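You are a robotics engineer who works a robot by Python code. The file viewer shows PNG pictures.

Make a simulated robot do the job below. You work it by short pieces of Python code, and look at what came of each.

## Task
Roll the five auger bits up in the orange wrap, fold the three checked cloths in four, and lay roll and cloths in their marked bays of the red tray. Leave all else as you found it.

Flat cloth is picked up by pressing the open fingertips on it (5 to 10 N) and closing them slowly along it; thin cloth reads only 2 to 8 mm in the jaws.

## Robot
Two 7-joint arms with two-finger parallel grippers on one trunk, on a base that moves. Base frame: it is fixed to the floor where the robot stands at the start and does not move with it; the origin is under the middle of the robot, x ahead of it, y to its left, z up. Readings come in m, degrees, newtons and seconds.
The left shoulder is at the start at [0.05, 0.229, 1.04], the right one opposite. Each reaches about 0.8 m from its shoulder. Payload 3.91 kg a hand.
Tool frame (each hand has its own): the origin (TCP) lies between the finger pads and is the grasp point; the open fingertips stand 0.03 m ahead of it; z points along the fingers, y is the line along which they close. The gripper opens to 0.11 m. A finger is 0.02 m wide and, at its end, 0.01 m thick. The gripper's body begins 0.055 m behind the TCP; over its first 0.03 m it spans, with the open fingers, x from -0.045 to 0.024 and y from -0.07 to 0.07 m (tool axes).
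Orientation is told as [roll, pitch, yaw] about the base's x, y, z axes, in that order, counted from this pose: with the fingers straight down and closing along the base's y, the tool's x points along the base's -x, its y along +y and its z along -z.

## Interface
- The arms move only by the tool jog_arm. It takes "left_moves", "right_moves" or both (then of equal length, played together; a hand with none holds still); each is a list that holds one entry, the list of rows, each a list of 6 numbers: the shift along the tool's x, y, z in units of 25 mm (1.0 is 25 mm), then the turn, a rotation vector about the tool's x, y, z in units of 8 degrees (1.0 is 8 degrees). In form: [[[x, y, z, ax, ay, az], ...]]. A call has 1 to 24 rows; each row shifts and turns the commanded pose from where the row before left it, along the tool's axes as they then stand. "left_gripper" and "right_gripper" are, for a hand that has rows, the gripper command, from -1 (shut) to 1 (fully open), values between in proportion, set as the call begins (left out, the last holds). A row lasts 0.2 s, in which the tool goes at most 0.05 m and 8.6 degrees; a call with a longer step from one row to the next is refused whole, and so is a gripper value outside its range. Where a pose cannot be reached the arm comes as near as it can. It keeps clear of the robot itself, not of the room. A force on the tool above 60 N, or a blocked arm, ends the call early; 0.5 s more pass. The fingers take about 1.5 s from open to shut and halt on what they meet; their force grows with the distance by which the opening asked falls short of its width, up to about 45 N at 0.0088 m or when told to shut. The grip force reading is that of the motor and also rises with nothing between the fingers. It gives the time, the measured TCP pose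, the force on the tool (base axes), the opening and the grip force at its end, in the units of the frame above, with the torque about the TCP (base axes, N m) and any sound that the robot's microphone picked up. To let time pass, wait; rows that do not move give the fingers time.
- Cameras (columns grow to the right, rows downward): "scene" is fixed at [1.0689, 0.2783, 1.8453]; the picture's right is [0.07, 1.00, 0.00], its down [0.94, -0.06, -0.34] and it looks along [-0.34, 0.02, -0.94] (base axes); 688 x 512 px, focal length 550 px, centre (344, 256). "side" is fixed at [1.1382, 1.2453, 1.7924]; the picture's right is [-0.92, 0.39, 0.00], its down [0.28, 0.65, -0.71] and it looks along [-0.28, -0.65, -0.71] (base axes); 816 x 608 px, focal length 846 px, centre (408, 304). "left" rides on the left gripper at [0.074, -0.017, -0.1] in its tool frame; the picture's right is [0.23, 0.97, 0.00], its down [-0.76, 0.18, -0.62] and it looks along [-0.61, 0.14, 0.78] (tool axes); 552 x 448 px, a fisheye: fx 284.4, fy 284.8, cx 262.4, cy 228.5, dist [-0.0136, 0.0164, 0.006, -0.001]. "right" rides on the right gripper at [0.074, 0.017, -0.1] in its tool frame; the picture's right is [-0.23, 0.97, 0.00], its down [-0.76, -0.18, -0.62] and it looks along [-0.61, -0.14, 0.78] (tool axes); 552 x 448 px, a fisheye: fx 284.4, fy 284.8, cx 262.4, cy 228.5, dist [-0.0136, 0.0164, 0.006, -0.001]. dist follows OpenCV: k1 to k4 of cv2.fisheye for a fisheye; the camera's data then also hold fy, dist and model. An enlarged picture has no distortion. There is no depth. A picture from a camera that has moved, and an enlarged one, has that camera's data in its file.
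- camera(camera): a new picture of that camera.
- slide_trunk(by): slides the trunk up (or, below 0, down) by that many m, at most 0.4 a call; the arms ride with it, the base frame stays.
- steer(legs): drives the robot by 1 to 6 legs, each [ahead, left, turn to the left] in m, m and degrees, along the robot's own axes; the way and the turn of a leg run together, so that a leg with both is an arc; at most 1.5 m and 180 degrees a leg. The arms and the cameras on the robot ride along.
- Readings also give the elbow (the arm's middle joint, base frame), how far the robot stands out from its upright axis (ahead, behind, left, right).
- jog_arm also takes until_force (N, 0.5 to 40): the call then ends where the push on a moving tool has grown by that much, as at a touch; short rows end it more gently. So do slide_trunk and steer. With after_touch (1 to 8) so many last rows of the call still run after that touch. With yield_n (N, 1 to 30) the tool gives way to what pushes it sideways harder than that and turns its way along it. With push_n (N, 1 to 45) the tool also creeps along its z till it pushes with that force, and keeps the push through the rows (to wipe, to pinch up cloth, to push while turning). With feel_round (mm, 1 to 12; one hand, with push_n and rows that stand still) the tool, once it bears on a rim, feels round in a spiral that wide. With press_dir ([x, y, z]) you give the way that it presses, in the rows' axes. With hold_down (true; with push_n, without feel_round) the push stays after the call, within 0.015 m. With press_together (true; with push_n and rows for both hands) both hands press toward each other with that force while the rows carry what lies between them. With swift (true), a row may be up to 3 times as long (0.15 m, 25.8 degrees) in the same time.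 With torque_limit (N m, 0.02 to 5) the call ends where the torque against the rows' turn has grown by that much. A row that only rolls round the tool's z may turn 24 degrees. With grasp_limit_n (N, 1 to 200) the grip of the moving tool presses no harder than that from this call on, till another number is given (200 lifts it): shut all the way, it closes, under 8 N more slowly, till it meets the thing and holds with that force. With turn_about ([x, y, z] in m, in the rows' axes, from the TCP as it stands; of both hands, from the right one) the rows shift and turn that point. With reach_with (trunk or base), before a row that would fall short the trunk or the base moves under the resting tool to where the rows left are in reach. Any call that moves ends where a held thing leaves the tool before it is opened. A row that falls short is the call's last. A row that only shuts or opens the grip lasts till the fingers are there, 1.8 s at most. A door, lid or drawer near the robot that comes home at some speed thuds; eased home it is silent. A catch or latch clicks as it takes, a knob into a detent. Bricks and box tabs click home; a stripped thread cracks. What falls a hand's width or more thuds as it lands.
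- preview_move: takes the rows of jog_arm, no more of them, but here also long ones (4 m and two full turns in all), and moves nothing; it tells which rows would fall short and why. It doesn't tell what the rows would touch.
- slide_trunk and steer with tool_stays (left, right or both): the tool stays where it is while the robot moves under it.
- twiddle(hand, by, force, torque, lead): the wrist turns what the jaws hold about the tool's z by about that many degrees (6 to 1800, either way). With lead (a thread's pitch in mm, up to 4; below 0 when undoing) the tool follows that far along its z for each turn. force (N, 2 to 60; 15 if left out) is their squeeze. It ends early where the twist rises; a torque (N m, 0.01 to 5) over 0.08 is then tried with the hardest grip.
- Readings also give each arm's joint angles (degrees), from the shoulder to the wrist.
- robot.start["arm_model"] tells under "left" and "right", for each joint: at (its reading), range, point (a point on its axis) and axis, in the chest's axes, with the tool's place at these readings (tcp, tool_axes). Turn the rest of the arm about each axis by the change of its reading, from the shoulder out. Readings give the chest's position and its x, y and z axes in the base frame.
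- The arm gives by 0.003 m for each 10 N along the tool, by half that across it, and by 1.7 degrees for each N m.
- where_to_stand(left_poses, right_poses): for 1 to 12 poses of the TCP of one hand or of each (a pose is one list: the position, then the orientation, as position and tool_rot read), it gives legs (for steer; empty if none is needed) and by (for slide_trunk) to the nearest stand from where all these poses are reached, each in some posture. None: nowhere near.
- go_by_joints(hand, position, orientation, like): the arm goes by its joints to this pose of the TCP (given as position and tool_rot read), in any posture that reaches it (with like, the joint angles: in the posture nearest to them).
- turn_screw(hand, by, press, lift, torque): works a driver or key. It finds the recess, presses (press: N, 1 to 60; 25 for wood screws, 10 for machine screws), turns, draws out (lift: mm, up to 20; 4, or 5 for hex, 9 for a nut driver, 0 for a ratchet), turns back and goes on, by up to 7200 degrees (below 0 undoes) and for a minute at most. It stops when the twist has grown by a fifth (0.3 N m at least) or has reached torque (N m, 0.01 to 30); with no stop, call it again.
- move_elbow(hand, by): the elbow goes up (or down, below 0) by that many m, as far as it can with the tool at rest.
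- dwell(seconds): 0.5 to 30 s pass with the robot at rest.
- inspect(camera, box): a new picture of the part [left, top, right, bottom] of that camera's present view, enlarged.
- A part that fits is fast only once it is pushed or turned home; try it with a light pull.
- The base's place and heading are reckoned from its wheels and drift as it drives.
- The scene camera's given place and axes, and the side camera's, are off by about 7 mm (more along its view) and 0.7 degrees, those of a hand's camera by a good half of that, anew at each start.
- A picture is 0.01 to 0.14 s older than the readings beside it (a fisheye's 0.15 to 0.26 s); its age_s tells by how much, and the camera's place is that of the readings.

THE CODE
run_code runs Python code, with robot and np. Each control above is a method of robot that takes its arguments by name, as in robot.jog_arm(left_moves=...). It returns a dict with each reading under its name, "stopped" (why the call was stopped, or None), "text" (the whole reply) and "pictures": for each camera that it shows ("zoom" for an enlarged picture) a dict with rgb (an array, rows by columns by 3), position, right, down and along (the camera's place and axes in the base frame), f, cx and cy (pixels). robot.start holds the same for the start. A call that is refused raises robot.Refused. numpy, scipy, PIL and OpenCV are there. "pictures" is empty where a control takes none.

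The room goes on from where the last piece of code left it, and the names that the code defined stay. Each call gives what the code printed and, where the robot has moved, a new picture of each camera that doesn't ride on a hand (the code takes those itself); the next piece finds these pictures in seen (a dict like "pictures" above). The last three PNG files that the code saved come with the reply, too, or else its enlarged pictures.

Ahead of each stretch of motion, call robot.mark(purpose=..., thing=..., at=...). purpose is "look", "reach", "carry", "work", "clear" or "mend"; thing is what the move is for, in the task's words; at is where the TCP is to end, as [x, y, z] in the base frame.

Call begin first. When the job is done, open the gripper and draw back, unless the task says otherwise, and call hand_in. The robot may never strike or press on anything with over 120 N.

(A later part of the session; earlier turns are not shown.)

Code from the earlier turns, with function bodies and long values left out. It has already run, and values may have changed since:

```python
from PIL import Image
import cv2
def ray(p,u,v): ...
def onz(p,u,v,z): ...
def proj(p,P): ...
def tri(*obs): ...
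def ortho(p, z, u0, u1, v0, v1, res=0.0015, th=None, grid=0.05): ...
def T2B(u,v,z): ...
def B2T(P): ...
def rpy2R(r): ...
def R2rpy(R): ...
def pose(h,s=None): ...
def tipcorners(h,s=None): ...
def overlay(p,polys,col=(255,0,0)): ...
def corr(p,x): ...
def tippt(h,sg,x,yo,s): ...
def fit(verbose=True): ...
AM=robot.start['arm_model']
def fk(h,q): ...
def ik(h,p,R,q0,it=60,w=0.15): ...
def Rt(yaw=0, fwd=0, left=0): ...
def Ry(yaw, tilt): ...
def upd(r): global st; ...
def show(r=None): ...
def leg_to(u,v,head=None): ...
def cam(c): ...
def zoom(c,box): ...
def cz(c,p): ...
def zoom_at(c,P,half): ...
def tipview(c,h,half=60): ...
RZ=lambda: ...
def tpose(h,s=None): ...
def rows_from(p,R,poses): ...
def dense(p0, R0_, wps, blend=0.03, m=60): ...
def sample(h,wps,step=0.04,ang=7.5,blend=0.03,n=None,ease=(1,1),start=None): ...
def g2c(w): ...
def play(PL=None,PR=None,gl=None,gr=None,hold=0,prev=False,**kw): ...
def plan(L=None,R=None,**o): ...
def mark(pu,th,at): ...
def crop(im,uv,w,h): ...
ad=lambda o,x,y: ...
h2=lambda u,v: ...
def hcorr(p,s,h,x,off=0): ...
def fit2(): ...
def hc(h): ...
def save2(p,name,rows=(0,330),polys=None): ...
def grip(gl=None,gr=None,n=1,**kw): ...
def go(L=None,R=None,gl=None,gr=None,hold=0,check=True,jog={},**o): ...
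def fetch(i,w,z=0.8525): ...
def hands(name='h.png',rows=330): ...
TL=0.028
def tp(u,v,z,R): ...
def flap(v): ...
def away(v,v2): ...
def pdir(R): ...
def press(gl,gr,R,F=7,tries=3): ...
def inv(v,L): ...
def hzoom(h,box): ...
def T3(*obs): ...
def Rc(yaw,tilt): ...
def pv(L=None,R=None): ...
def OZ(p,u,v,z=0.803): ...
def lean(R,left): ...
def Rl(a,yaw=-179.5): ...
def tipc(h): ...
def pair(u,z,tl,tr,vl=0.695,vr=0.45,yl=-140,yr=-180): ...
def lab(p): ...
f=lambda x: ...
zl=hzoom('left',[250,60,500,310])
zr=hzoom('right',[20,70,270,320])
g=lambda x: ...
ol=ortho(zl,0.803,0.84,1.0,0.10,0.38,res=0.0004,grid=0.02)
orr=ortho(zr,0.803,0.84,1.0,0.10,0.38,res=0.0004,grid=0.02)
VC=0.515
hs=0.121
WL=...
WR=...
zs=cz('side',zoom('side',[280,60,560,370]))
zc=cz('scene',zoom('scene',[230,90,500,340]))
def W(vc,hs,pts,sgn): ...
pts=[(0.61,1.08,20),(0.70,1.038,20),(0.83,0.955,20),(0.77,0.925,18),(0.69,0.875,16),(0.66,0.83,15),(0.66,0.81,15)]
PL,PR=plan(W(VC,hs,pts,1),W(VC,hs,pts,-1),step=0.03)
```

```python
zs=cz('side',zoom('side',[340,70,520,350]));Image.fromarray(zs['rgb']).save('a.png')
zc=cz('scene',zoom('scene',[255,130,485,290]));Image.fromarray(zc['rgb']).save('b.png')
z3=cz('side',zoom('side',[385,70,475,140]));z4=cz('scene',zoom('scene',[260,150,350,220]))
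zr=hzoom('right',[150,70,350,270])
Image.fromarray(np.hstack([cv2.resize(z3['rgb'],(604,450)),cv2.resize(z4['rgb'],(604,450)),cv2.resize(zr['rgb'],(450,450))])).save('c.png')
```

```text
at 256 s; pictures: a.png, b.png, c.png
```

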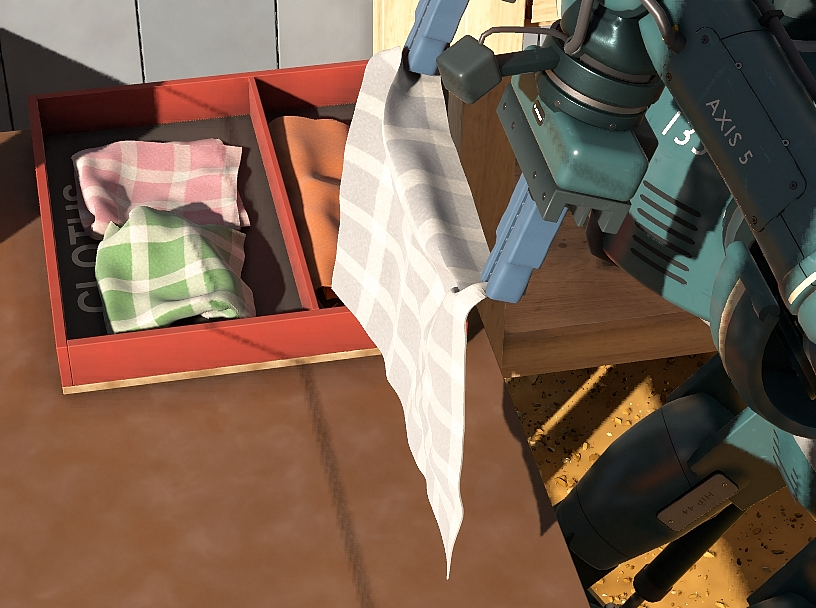

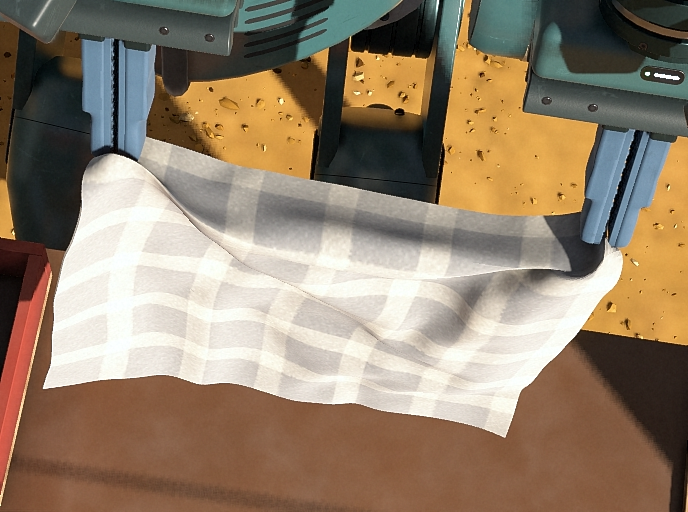

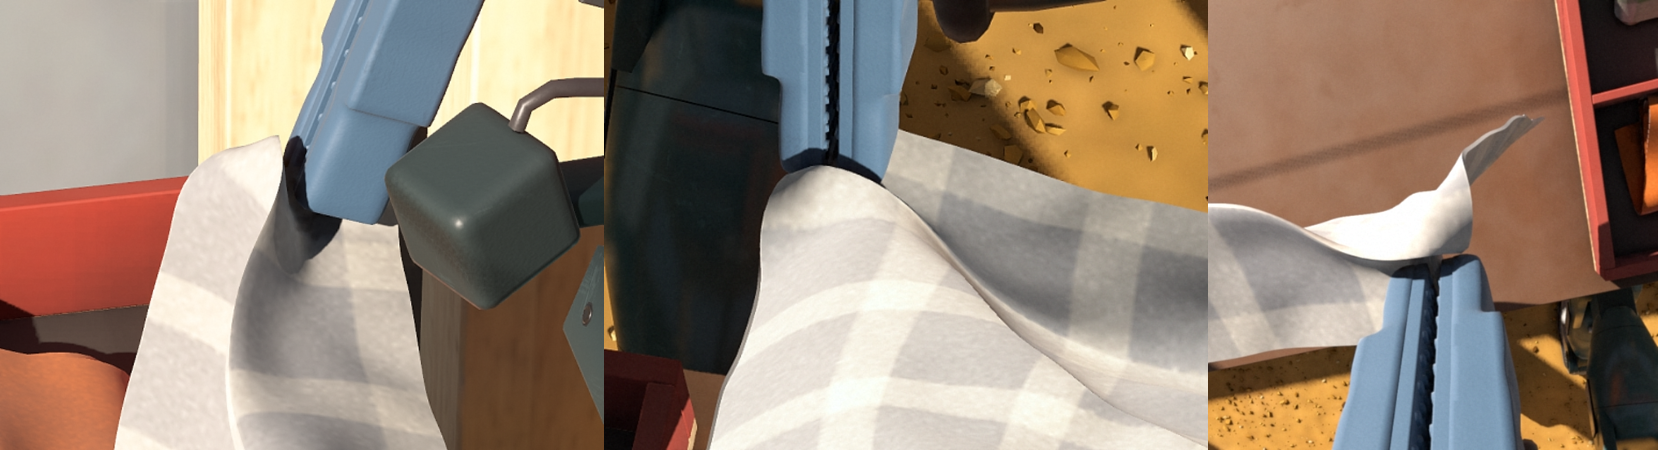

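```python
print('BR',T3((zc,44,388),(zs,333,288)));print('BL',T3((zc,505,437),(zs,448,578)))
print(AM['right']['range'])
p0,R0r=tpose('right')
for u,z in[(0.6,1.1),(0.7,1.05),(0.8,0.92),(0.72,0.88),(0.68,0.83)]:
    for t in(10,0,-10,-20,-30):
        P=sample('right',[tp(u,0.394,z,Rc(-180,t))],step=0.045)
        tx=pv(None,P);print(u,z,t,tx[:110].replace('\n',' '))
        if 'every row' not in tx: break
```

```text
BR (array([0.6434, 0.3399, 0.902 ]), np.float64(0.0))
BL (array([0.6129, 0.6288, 0.866 ]), np.float64(0.0003))
[[-66.0, 170.0], [-23.0, 147.0], [-147.0, 147.0], [2.0, 144.0], [-164.0, 164.0], [-115.0, 115.0], [-172.0, 172.0]]
0.6 1.1 10 every row is in reach
0.6 1.1 0 every row is in reach
0.6 1.1 -10 every row is in reach
0.6 1.1 -20 every row is in reach
0.6 1.1 -30 every row is in reach
0.7 1.05 10 every row is in reach
0.7 1.05 0 every row is in reach
0.7 1.05 -10 every row is in reach
0.7 1.05 -20 every row is in reach
0.7 1.05 -30 every row is in reach
0.8 0.92 10 every row is in reach
0.8 0.92 0 every row is in reach
0.8 0.92 -10 every row is in reach
0.8 0.92 -20 every row is in reach
0.8 0.92 -30 right hand would fall short: row 8, 9 (row 8: joint 6 at its end (1 is at the shoulder); short by 0.005 m and 
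0.72 0.88 10 every row is in reach
0.72 0.88 0 every row is in reach
0.72 0.88 -10 every row is in reach
0.72 0.88 -20 every row is in reach
0.72 0.88 -30 every row is in reach
0.68 0.83 10 every row is in reach
0.68 0.83 0 every row is in reach
0.68 0.83 -10 every row is in reach
0.68 0.83 -20 every row is in reach
0.68 0.83 -30 every row is in reach
at 256 s; pictures: scene, side
```

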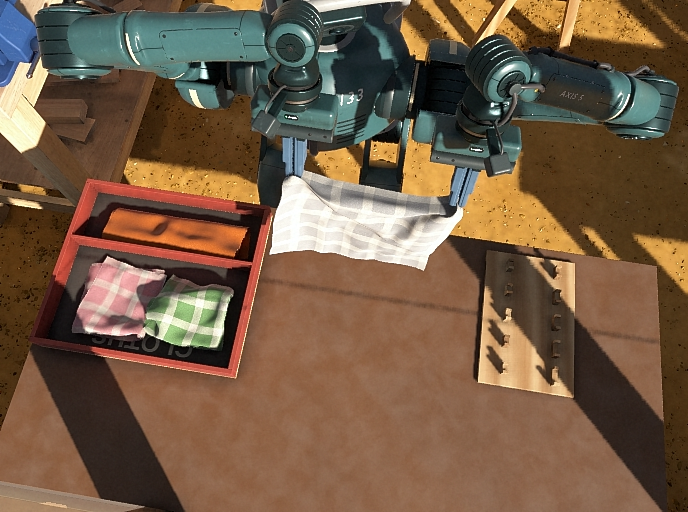

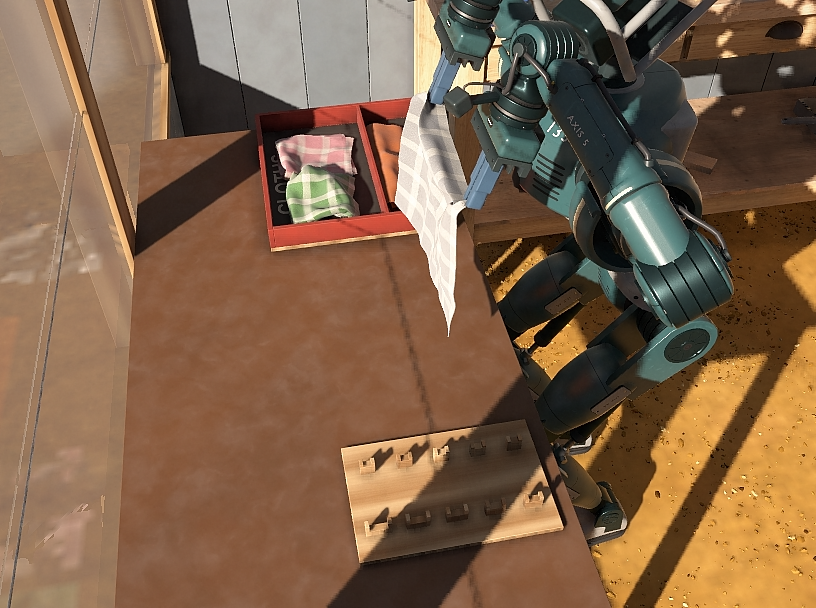

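```python
mark('work','grey checked cloth',(0.61,VC-hs,1.13))
go([tp(0.60,VC+hs,1.112,Rc(-180,8))],[tp(0.60,VC-hs,1.105,Rc(-180,-32))],hold=3);show()
zs=cz('side',zoom('side',[340,70,520,350]));Image.fromarray(zs['rgb']).save('a.png')
zc=cz('scene',zoom('scene',[255,130,485,290]));Image.fromarray(zc['rgb']).save('b.png')
pl,pr=hands('h.png',rows=400)
```

```text
l T [0.5959 0.6354 1.1401] rpy [0.1, 8.2, 166.9] F [0.3, -0.3, -0.1] w 0.0024 g 27.7 q [146, 58, -95, 112, 128, -112, -120]
r T [0.6159 0.395  1.1287] rpy [0.0, -32.1, 167.3] F [-0.3, -0.6, -0.5] w 0.0024 g 27.3 q [121, 8, -87, 72, -29, 114, 81]
t 258.8 stopped None base [0.3652, 0.3113, -13.0] chest [0.3642, 0.3139, 1.0368]
at 259 s; pictures: scene, side, a.png, b.png, h.png
```

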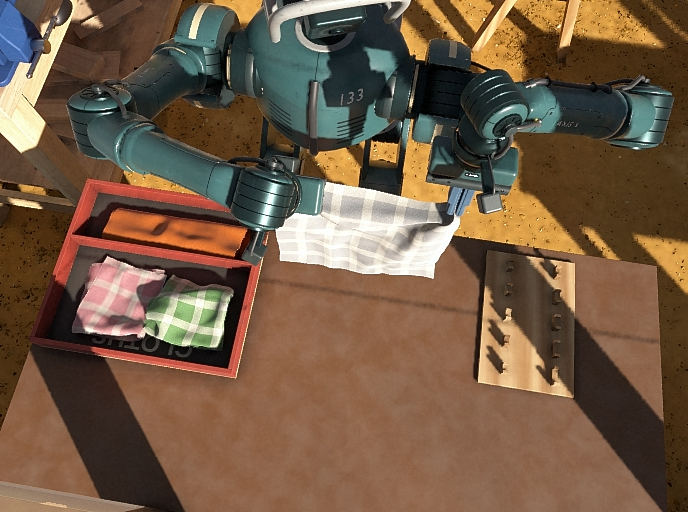

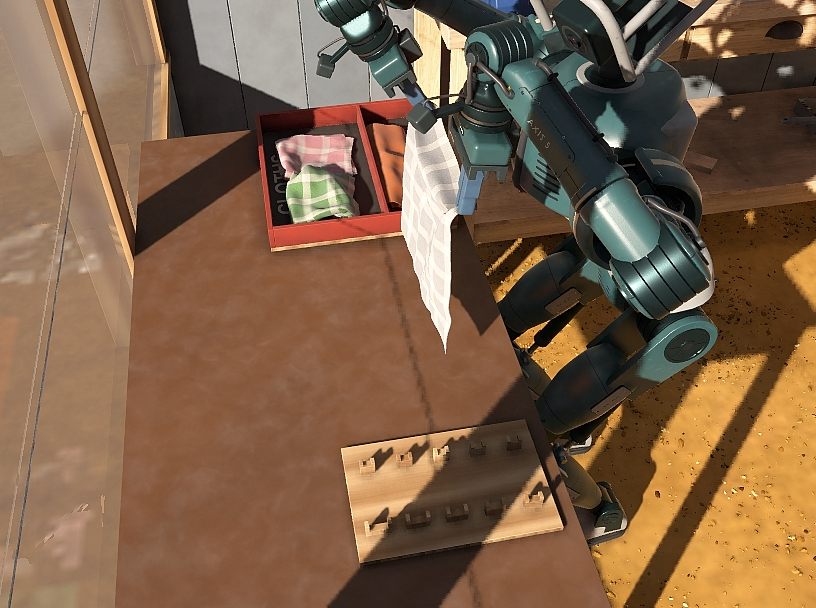

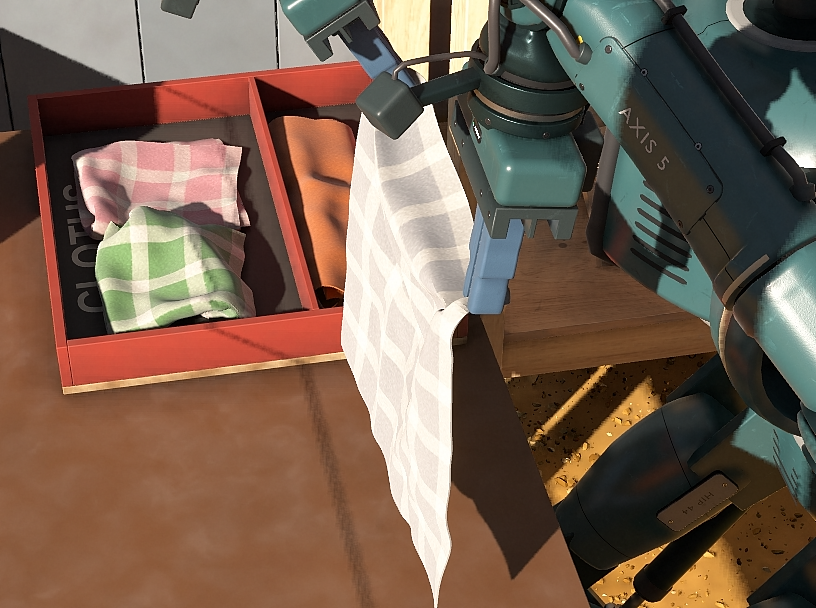

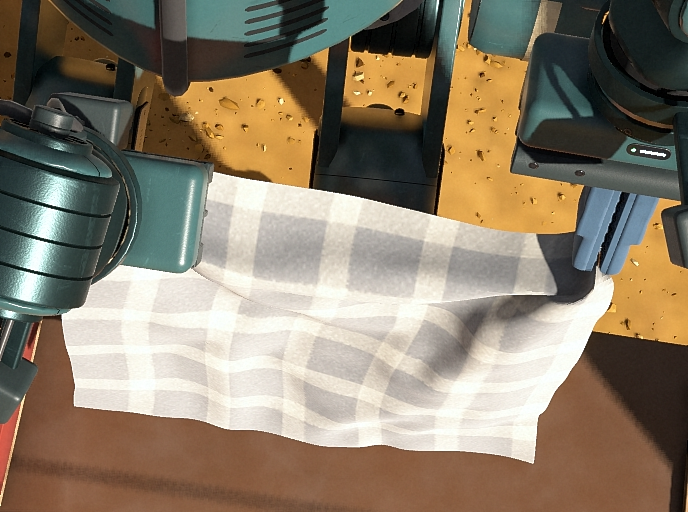

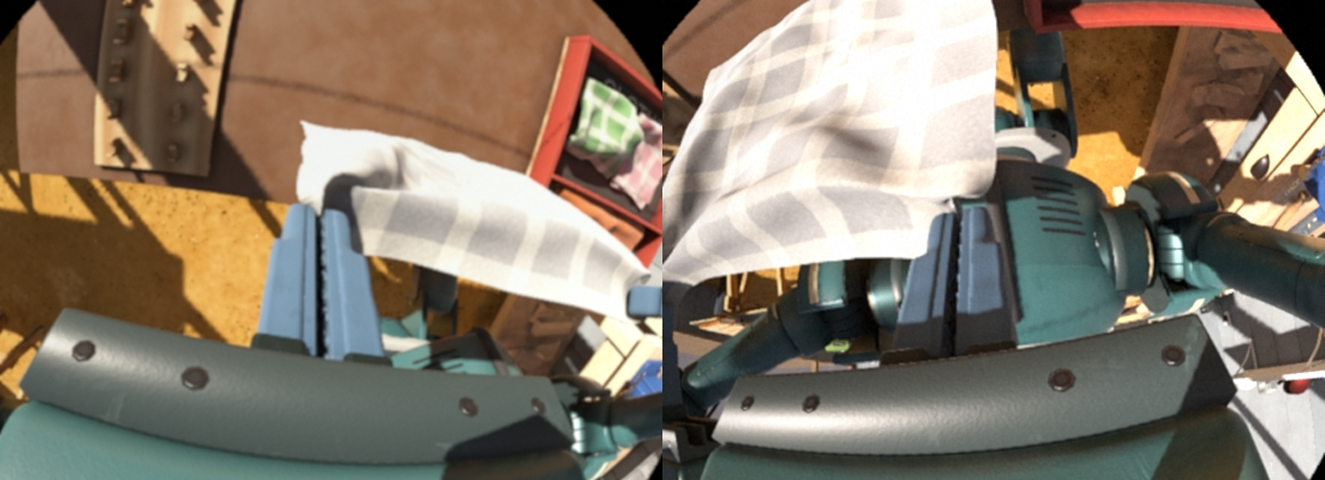

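```python
zs=cz('side',zoom('side',[340,90,520,370]));Image.fromarray(zs['rgb']).save('a.png')
zc=cz('scene',zoom('scene',[255,130,485,290]));Image.fromarray(zc['rgb']).save('b.png')
zr=hzoom('right',[150,60,350,260]);zl=hzoom('left',[170,70,370,270]);Image.fromarray(np.hstack([zl['rgb'],zr['rgb']])).save('c.png')
```

```text
at 259 s; pictures: a.png, b.png, c.png
```

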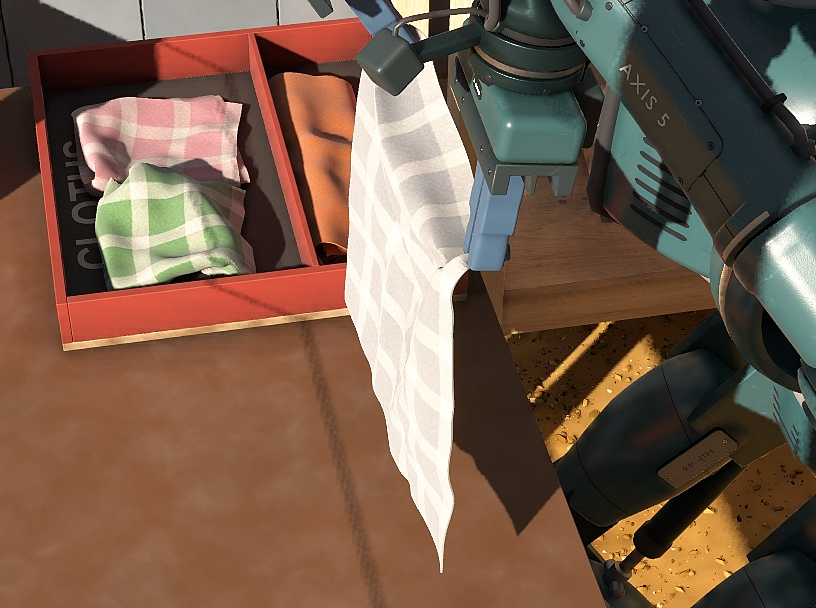

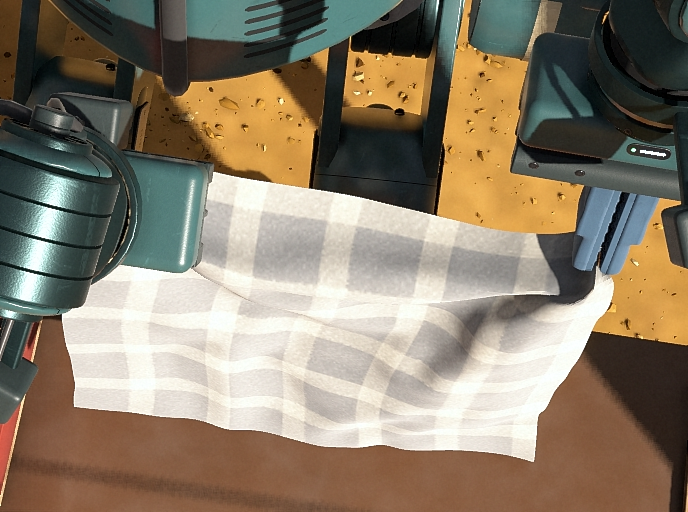

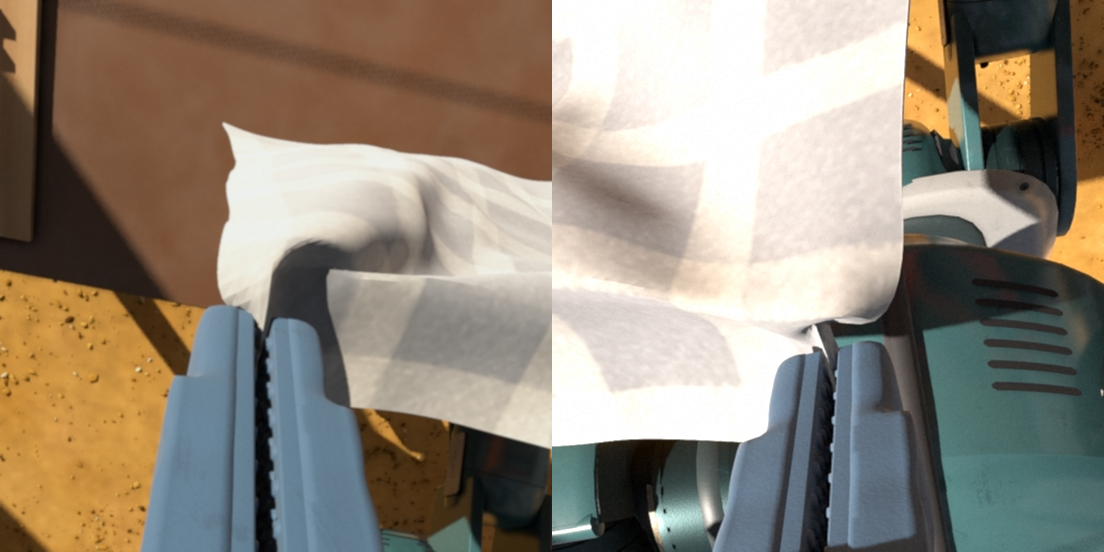

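```python
print('BR',T3((zc,74,406),(zs,345,302)));print('BL',T3((zc,534,461),(zs,441,573),(zl,223,122)))
```

```text
BR (array([0.6358, 0.3526, 0.8534]), np.float64(0.0007))
BL (array([0.6215, 0.6489, 0.8513]), np.float64(0.0025))
at 259 s; pictures: none, as the robot has not moved
```

```python
WL=[tp(0.615,0.521+hs,1.080,Rc(-180,10)),tp(0.70,0.517+hs,1.038,Rc(-180,12)),tp(0.83,0.510+hs,0.955,Rc(-180,15))]
WR=[tp(0.615,0.521-hs,1.073,Rc(-180,-28)),tp(0.70,0.517-hs,1.031,Rc(-180,-18)),tp(0.83,0.510-hs,0.948,Rc(-180,-5))]
mark('work','grey checked cloth',(0.823,0.51+hs,0.98))
go(WL,WR,step=0.024,hold=1);show()
zs=cz('side',zoom('side',[240,190,500,400]));Image.fromarray(zs['rgb']).save('a.png')
zc=cz('scene',zoom('scene',[235,220,485,420]));Image.fromarray(zc['rgb']).save('b.png')
o1=ortho(zs,0.803,0.56,0.90,0.32,0.72,res=0.0006,grid=0.02);o2=ortho(zc,0.803,0.56,0.90,0.32,0.72,res=0.0006,grid=0.02)
Image.fromarray(np.hstack([o1,o2])).save('c.png')
```

```text
l T [0.8226 0.6321 0.9812] rpy [-0.4, 15.1, 167.3] F [0.1, -0.5, -0.1] w 0.0024 g 27.7 q [119, 45, -108, 91, 99, -82, -136]
r T [0.8317 0.389  0.9759] rpy [-0.1, -4.9, 167.3] F [-0.6, 0.3, -0.2] w 0.0024 g 28.4 q [110, -2, -104, 46, -62, 97, 46]
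t 262.6 stopped None base [0.3652, 0.3113, -13.0] chest [0.3641, 0.3139, 1.0363]
at 263 s; pictures: scene, side, a.png, b.png, c.png
```

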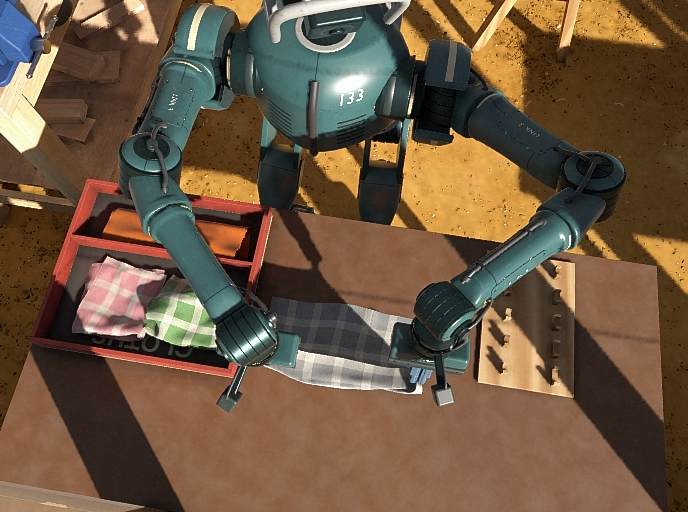

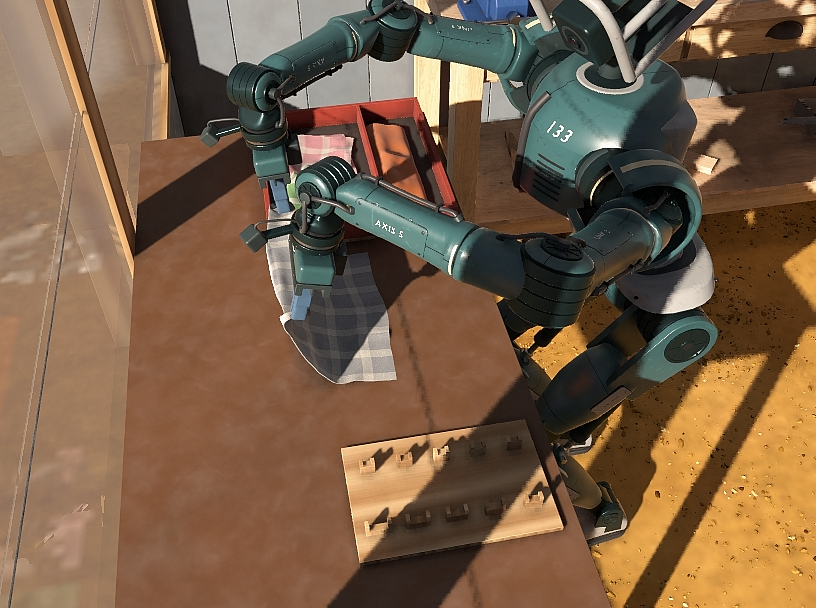

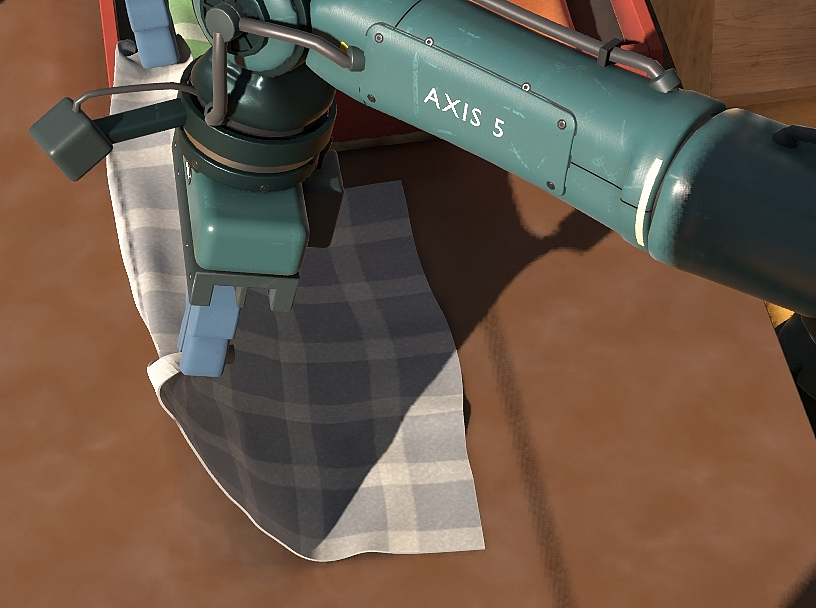

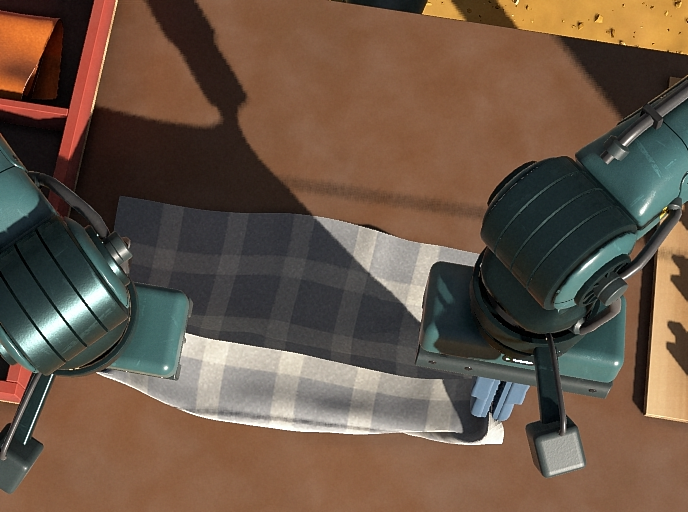

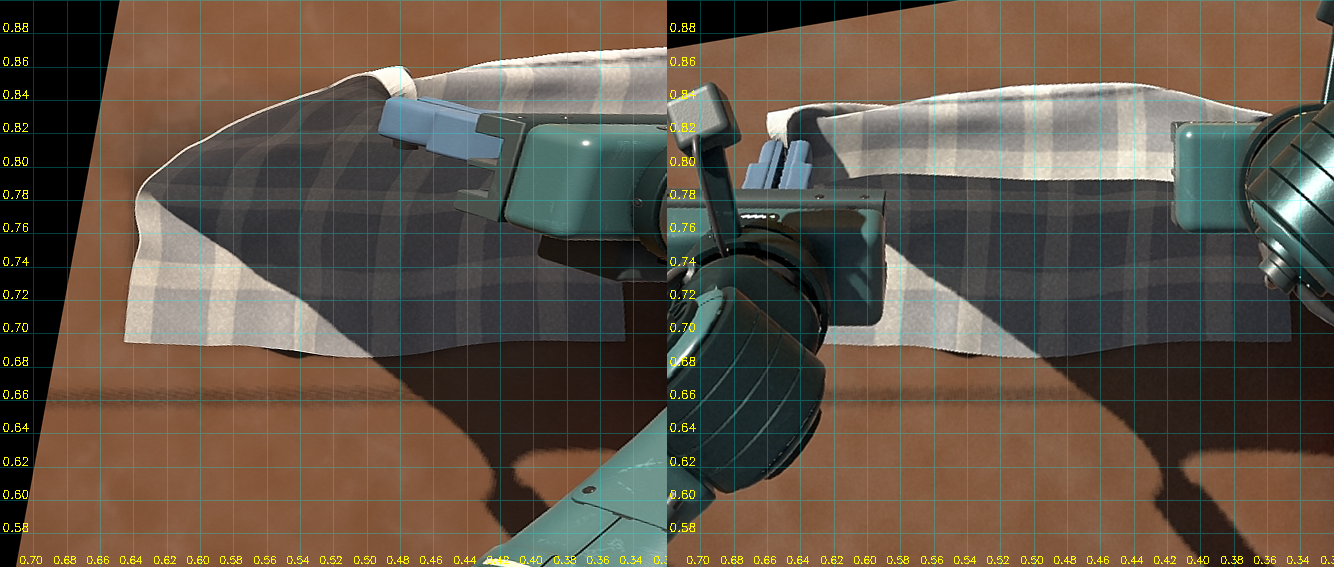

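```python
V2=0.4955;h2=0.1215
WL=[tp(0.815,0.502+h2,0.922,Rc(-180,14)),tp(0.737,V2+0.001+h2,0.875,Rc(-180,12)),tp(0.716,V2+h2,0.838,Rc(-180,10))]
WR=[tp(0.815,0.502-h2,0.916,Rc(-180,-8)),tp(0.739,V2+0.001-h2,0.871,Rc(-180,-12)),tp(0.718,V2-h2,0.836,Rc(-180,-10))]
mark('work','grey checked cloth',(0.71,V2+h2,0.84))
go(WL,WR,step=0.024,hold=1);show()
zs=cz('side',zoom('side',[240,190,500,400]));Image.fromarray(zs['rgb']).save('a.png')
zc=cz('scene',zoom('scene',[235,220,485,420]))
zl=hzoom('left',[160,60,380,280]);zr=hzoom('right',[140,60,360,280]);Image.fromarray(np.hstack([zl['rgb'],zr['rgb']])).save('b.png')
o1=ortho(zs,0.803,0.62,0.90,0.32,0.72,res=0.0006,grid=0.02);o2=ortho(zc,0.803,0.62,0.90,0.32,0.72,res=0.0006,grid=0.02)
Image.fromarray(np.hstack([o1,o2])).save('c.png')
```

```text
l T [0.7104 0.6165 0.8664] rpy [0.4, 9.8, 167.3] F [0.4, -0.1, -0.2] w 0.0024 g 28.0 q [114, 56, -115, 120, 91, -74, -118]
r T [0.723  0.3743 0.864 ] rpy [0.0, -10.2, 167.3] F [-0.3, 0.3, -0.2] w 0.0024 g 28.0 q [106, 12, -109, 86, -63, 81, 66]
t 265.0 stopped None base [0.3652, 0.3113, -13.0] chest [0.3641, 0.3139, 1.0366]
at 265 s; pictures: scene, side, a.png, b.png, c.png
```

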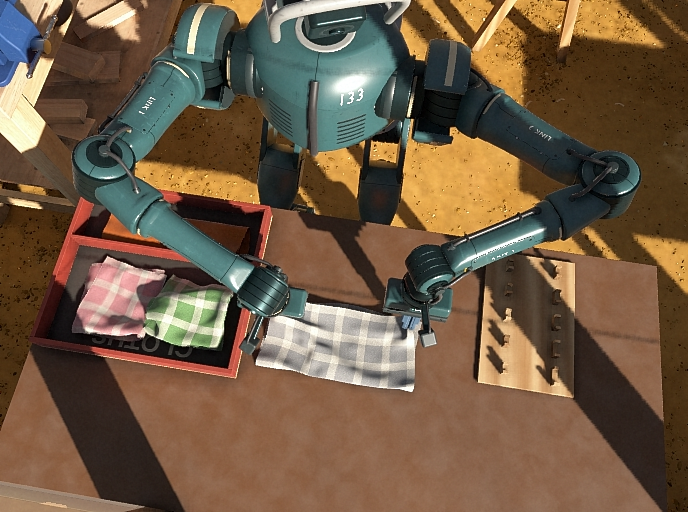

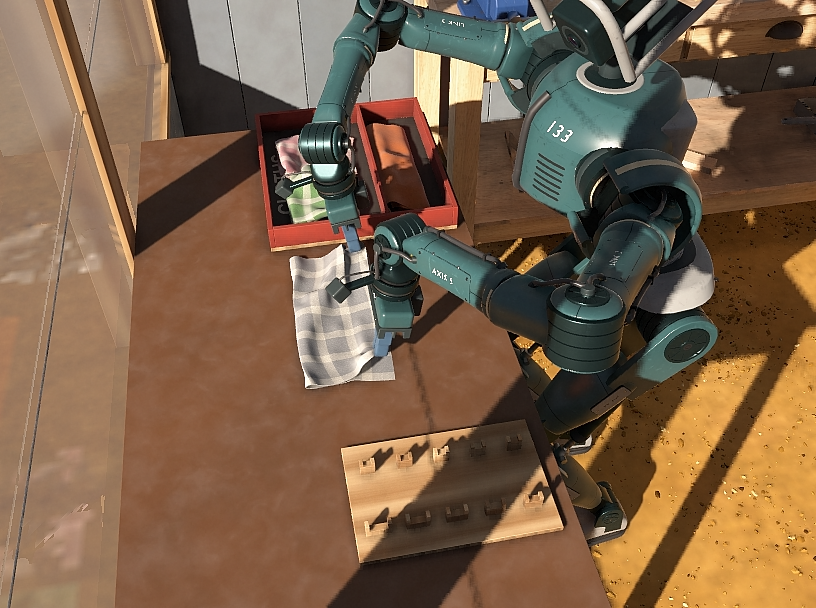

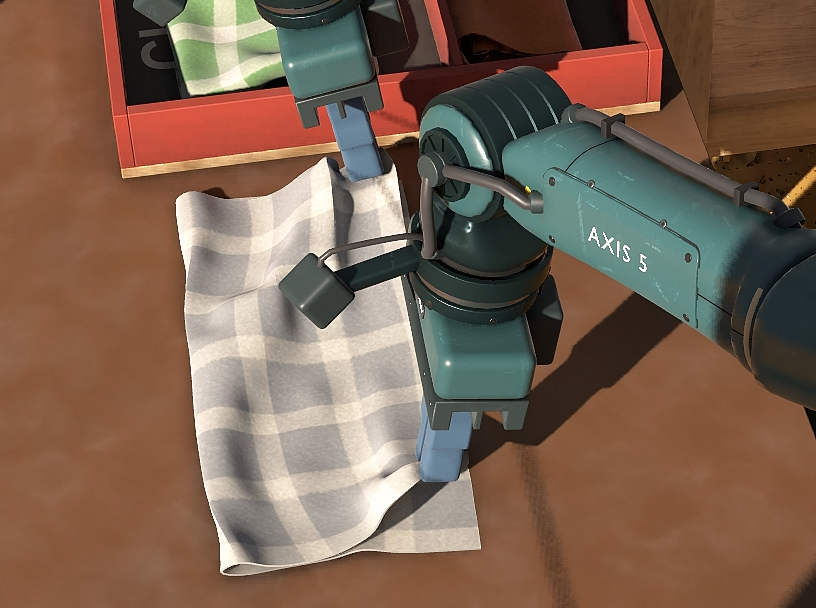

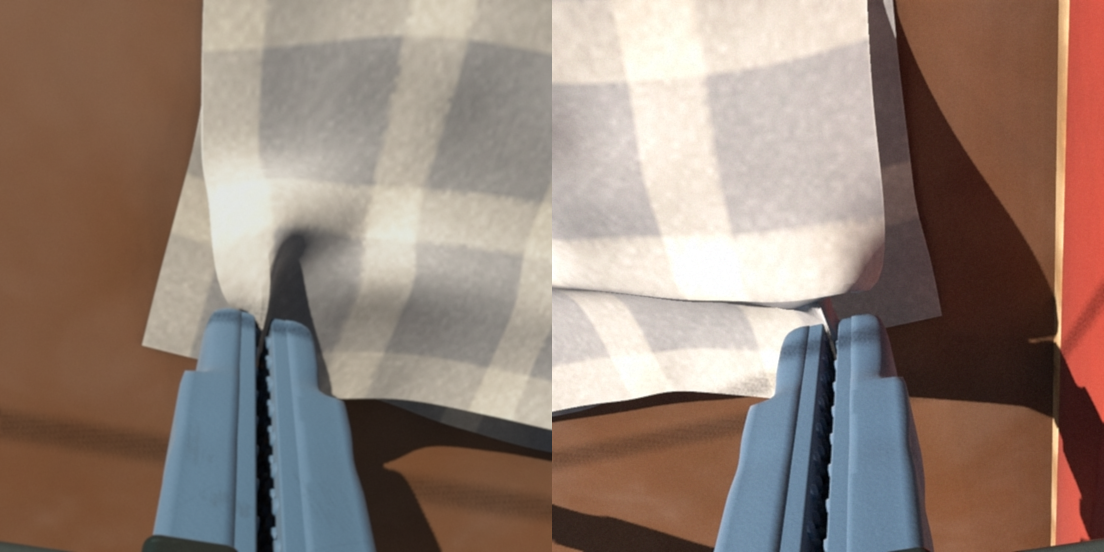

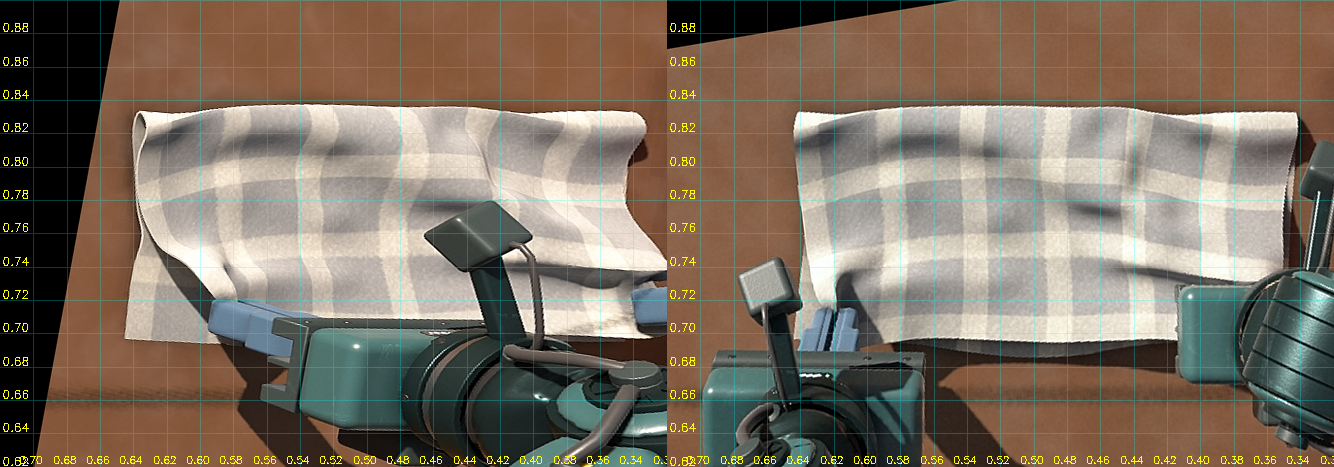

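```python
print('L corner',OZ(zl,142,345),'L top edge pt',OZ(zl,333,398,0.836))
print('R corner',OZ(zr,389,316),'R top edge pt',OZ(zr,222,397,0.836))
for h in('left','right'):
    p,R=tpose(h);print(h,(p+TL*R[:,2]).round(4))
```

```text
L corner [0.6969 0.645  0.803 ] L top edge pt [0.7052 0.592  0.836 ]
R corner [0.6954 0.3472 0.803 ] R top edge pt [0.7066 0.3955 0.836 ]
left [0.7151 0.6163 0.8388]
right [0.7181 0.3743 0.8364]
at 265 s; pictures: none, as the robot has not moved
```

```python
RLf=Rc(-180,8);RRf=Rc(-180,-6)
mark('work','grey checked cloth',(0.703,0.617,0.838))
go([tp(0.708,0.617,0.822,RLf),tp(0.707,0.617,0.811,RLf)],[tp(0.708,0.374,0.821,RRf),tp(0.707,0.374,0.809,RRf)],step=0.016,blend=0.005);show()
mark('clear','grey checked cloth',(0.703,0.63,0.838))
PL=[tp(0.707,0.617+d,0.811,RLf) for d in(0.002,0.007,0.012,0.013)];PR=[tp(0.707,0.374-d,0.809,RRf) for d in(0.002,0.007,0.012,0.013)]
play(PL,PR,gl=0.03,gr=0.03);show()
zs=cz('side',zoom('side',[240,190,500,400]));Image.fromarray(zs['rgb']).save('a.png')
zl=hzoom('left',[160,60,380,280]);zr=hzoom('right',[140,60,360,280]);Image.fromarray(np.hstack([zl['rgb'],zr['rgb']])).save('b.png')
```

```text
l T [0.7037 0.6173 0.8382] rpy [0.0, 7.9, 167.2] F [0.6, 0.0, 0.3] w 0.0024 g 27.9 q [111, 56, -117, 120, 88, -73, -118]
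r T [0.7094 0.3739 0.8366] rpy [-0.1, -6.0, 167.2] F [-0.1, 0.2, -0.6] w 0.0024 g 27.6 q [105, 14, -111, 93, -69, 74, 72]
t 265.9 stopped None base [0.3652, 0.3113, -13.0] chest [0.364, 0.3139, 1.0367]
l T [0.7029 0.6301 0.8388] rpy [0.0, 7.9, 167.2] F [0.2, -0.3, -0.1] w 0.0303 g 0.1 q [111, 58, -117, 120, 88, -73, -120]
r T [0.7107 0.3612 0.837 ] rpy [-0.2, -6.0, 167.2] F [-0.2, 0.0, -0.1] w 0.0303 g 0.0 q [106, 16, -111, 94, -69, 74, 71]
t 267.0 stopped None base [0.3652, 0.3113, -13.0] chest [0.3641, 0.3139, 1.0366]
at 267 s; pictures: scene, side, a.png, b.png
```

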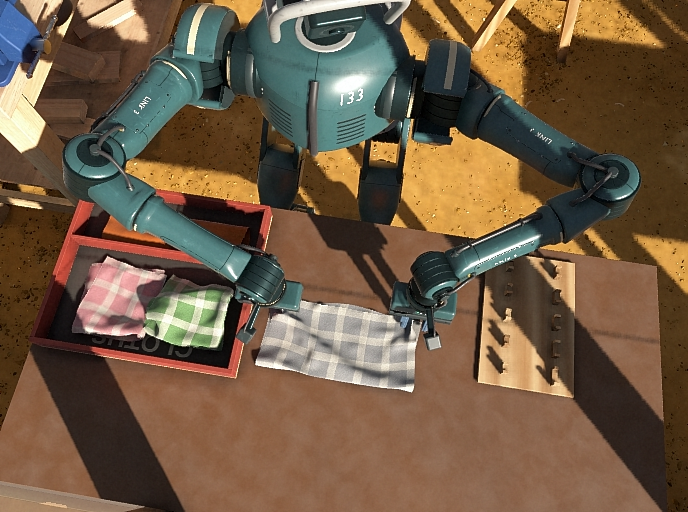

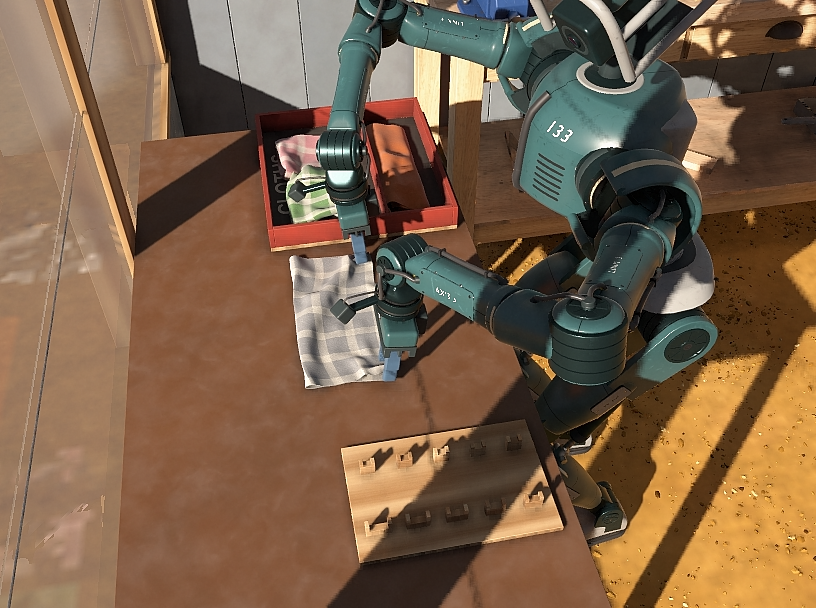

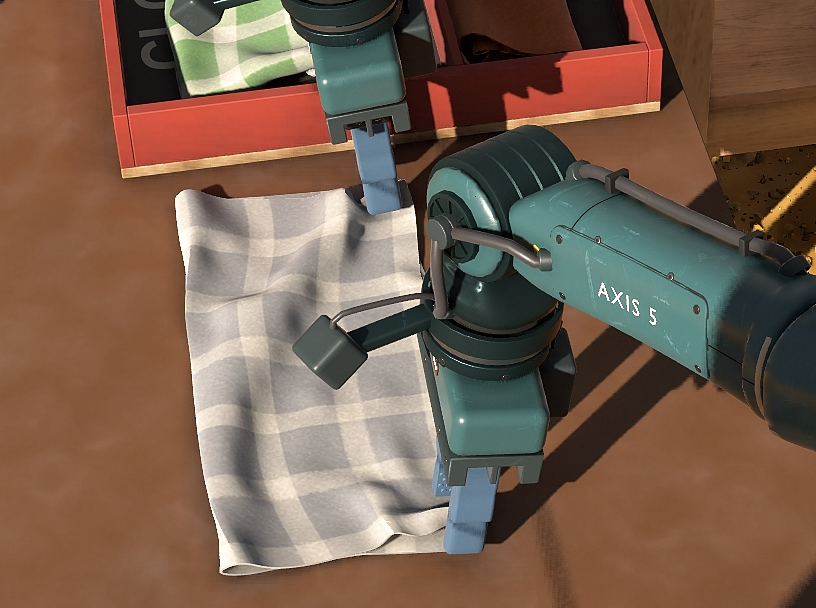

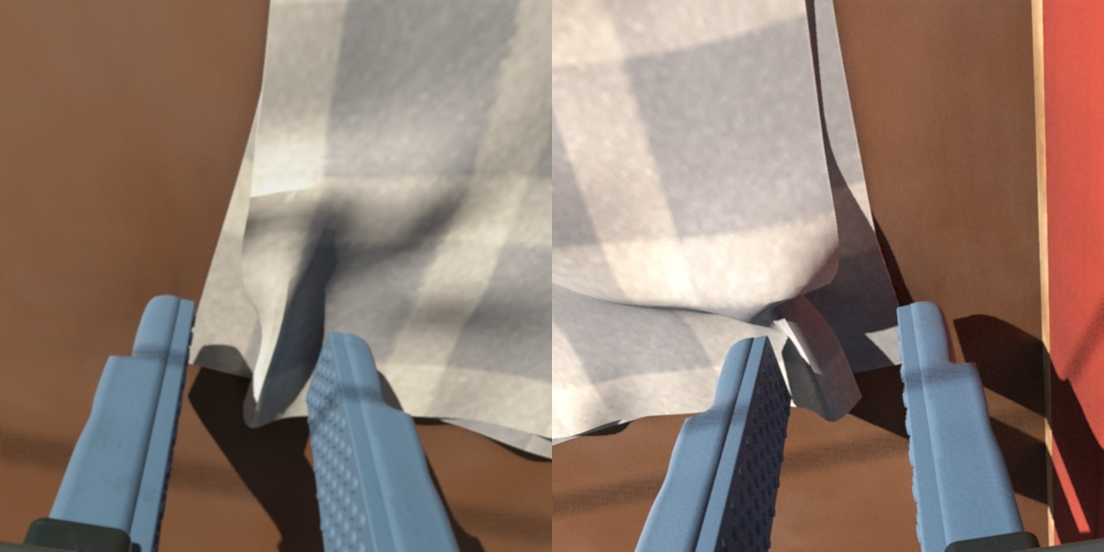

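```python
RRs=lean(Rc(-180,-3),-12);RLs=lean(Rc(-180,6),8)
mark('work','grey checked cloth',(0.705,0.652,0.84))
go([tp(0.705,0.652,0.8125,RLs),tp(0.705,0.660,0.835,RLs)],[tp(0.706,0.3445,0.8115,RRs),tp(0.707,0.342,0.836,RRs)],step=0.012,blend=0.006,ease=(1,0))
mark('reach','grey checked cloth',(0.765,0.4955,0.89))
Rm=Rc(-180,0)
go([tp(0.70,0.69,0.90,Rc(-175,10)),tp(0.68,0.74,0.94,Rc(-170,12))],[tp(0.725,0.37,0.872,Rc(-180,0)),tp(0.762,0.4955,0.865,Rm)],gr=0.055,ease=(0,1));show()
zs=cz('side',zoom('side',[240,190,500,400]));Image.fromarray(zs['rgb']).save('a.png')
zc=cz('scene',zoom('scene',[235,220,485,420]))
pr=hc('right');
o1=ortho(zs,0.803,0.62,0.90,0.30,0.70,res=0.0006,grid=0.02);o2=ortho(zc,0.803,0.62,0.90,0.30,0.70,res=0.0006,grid=0.02);o3=ortho(pr,0.803,0.62,0.90,0.30,0.70,res=0.0006,grid=0.02)
Image.fromarray(np.hstack([o1,o2])).save('c.png');Image.fromarray(o3).save('b.png')
```

```text
l T [0.6742 0.739  0.9674] rpy [-0.2, 12.1, 177.2] F [0.3, -0.4, 0.1] w 0.0303 g 0.0 q [128, 78, -109, 120, 96, -95, -129]
r T [0.7608 0.4961 0.8934] rpy [0.1, -0.2, 167.4] F [-0.5, 0.0, -0.8] w 0.0553 g 0.1 q [106, -10, -105, 60, -67, 83, 66]
t 270.1 stopped None base [0.3652, 0.3113, -13.0] chest [0.3641, 0.3137, 1.0364]
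at 270 s; pictures: scene, side, a.png, c.png, b.png
```

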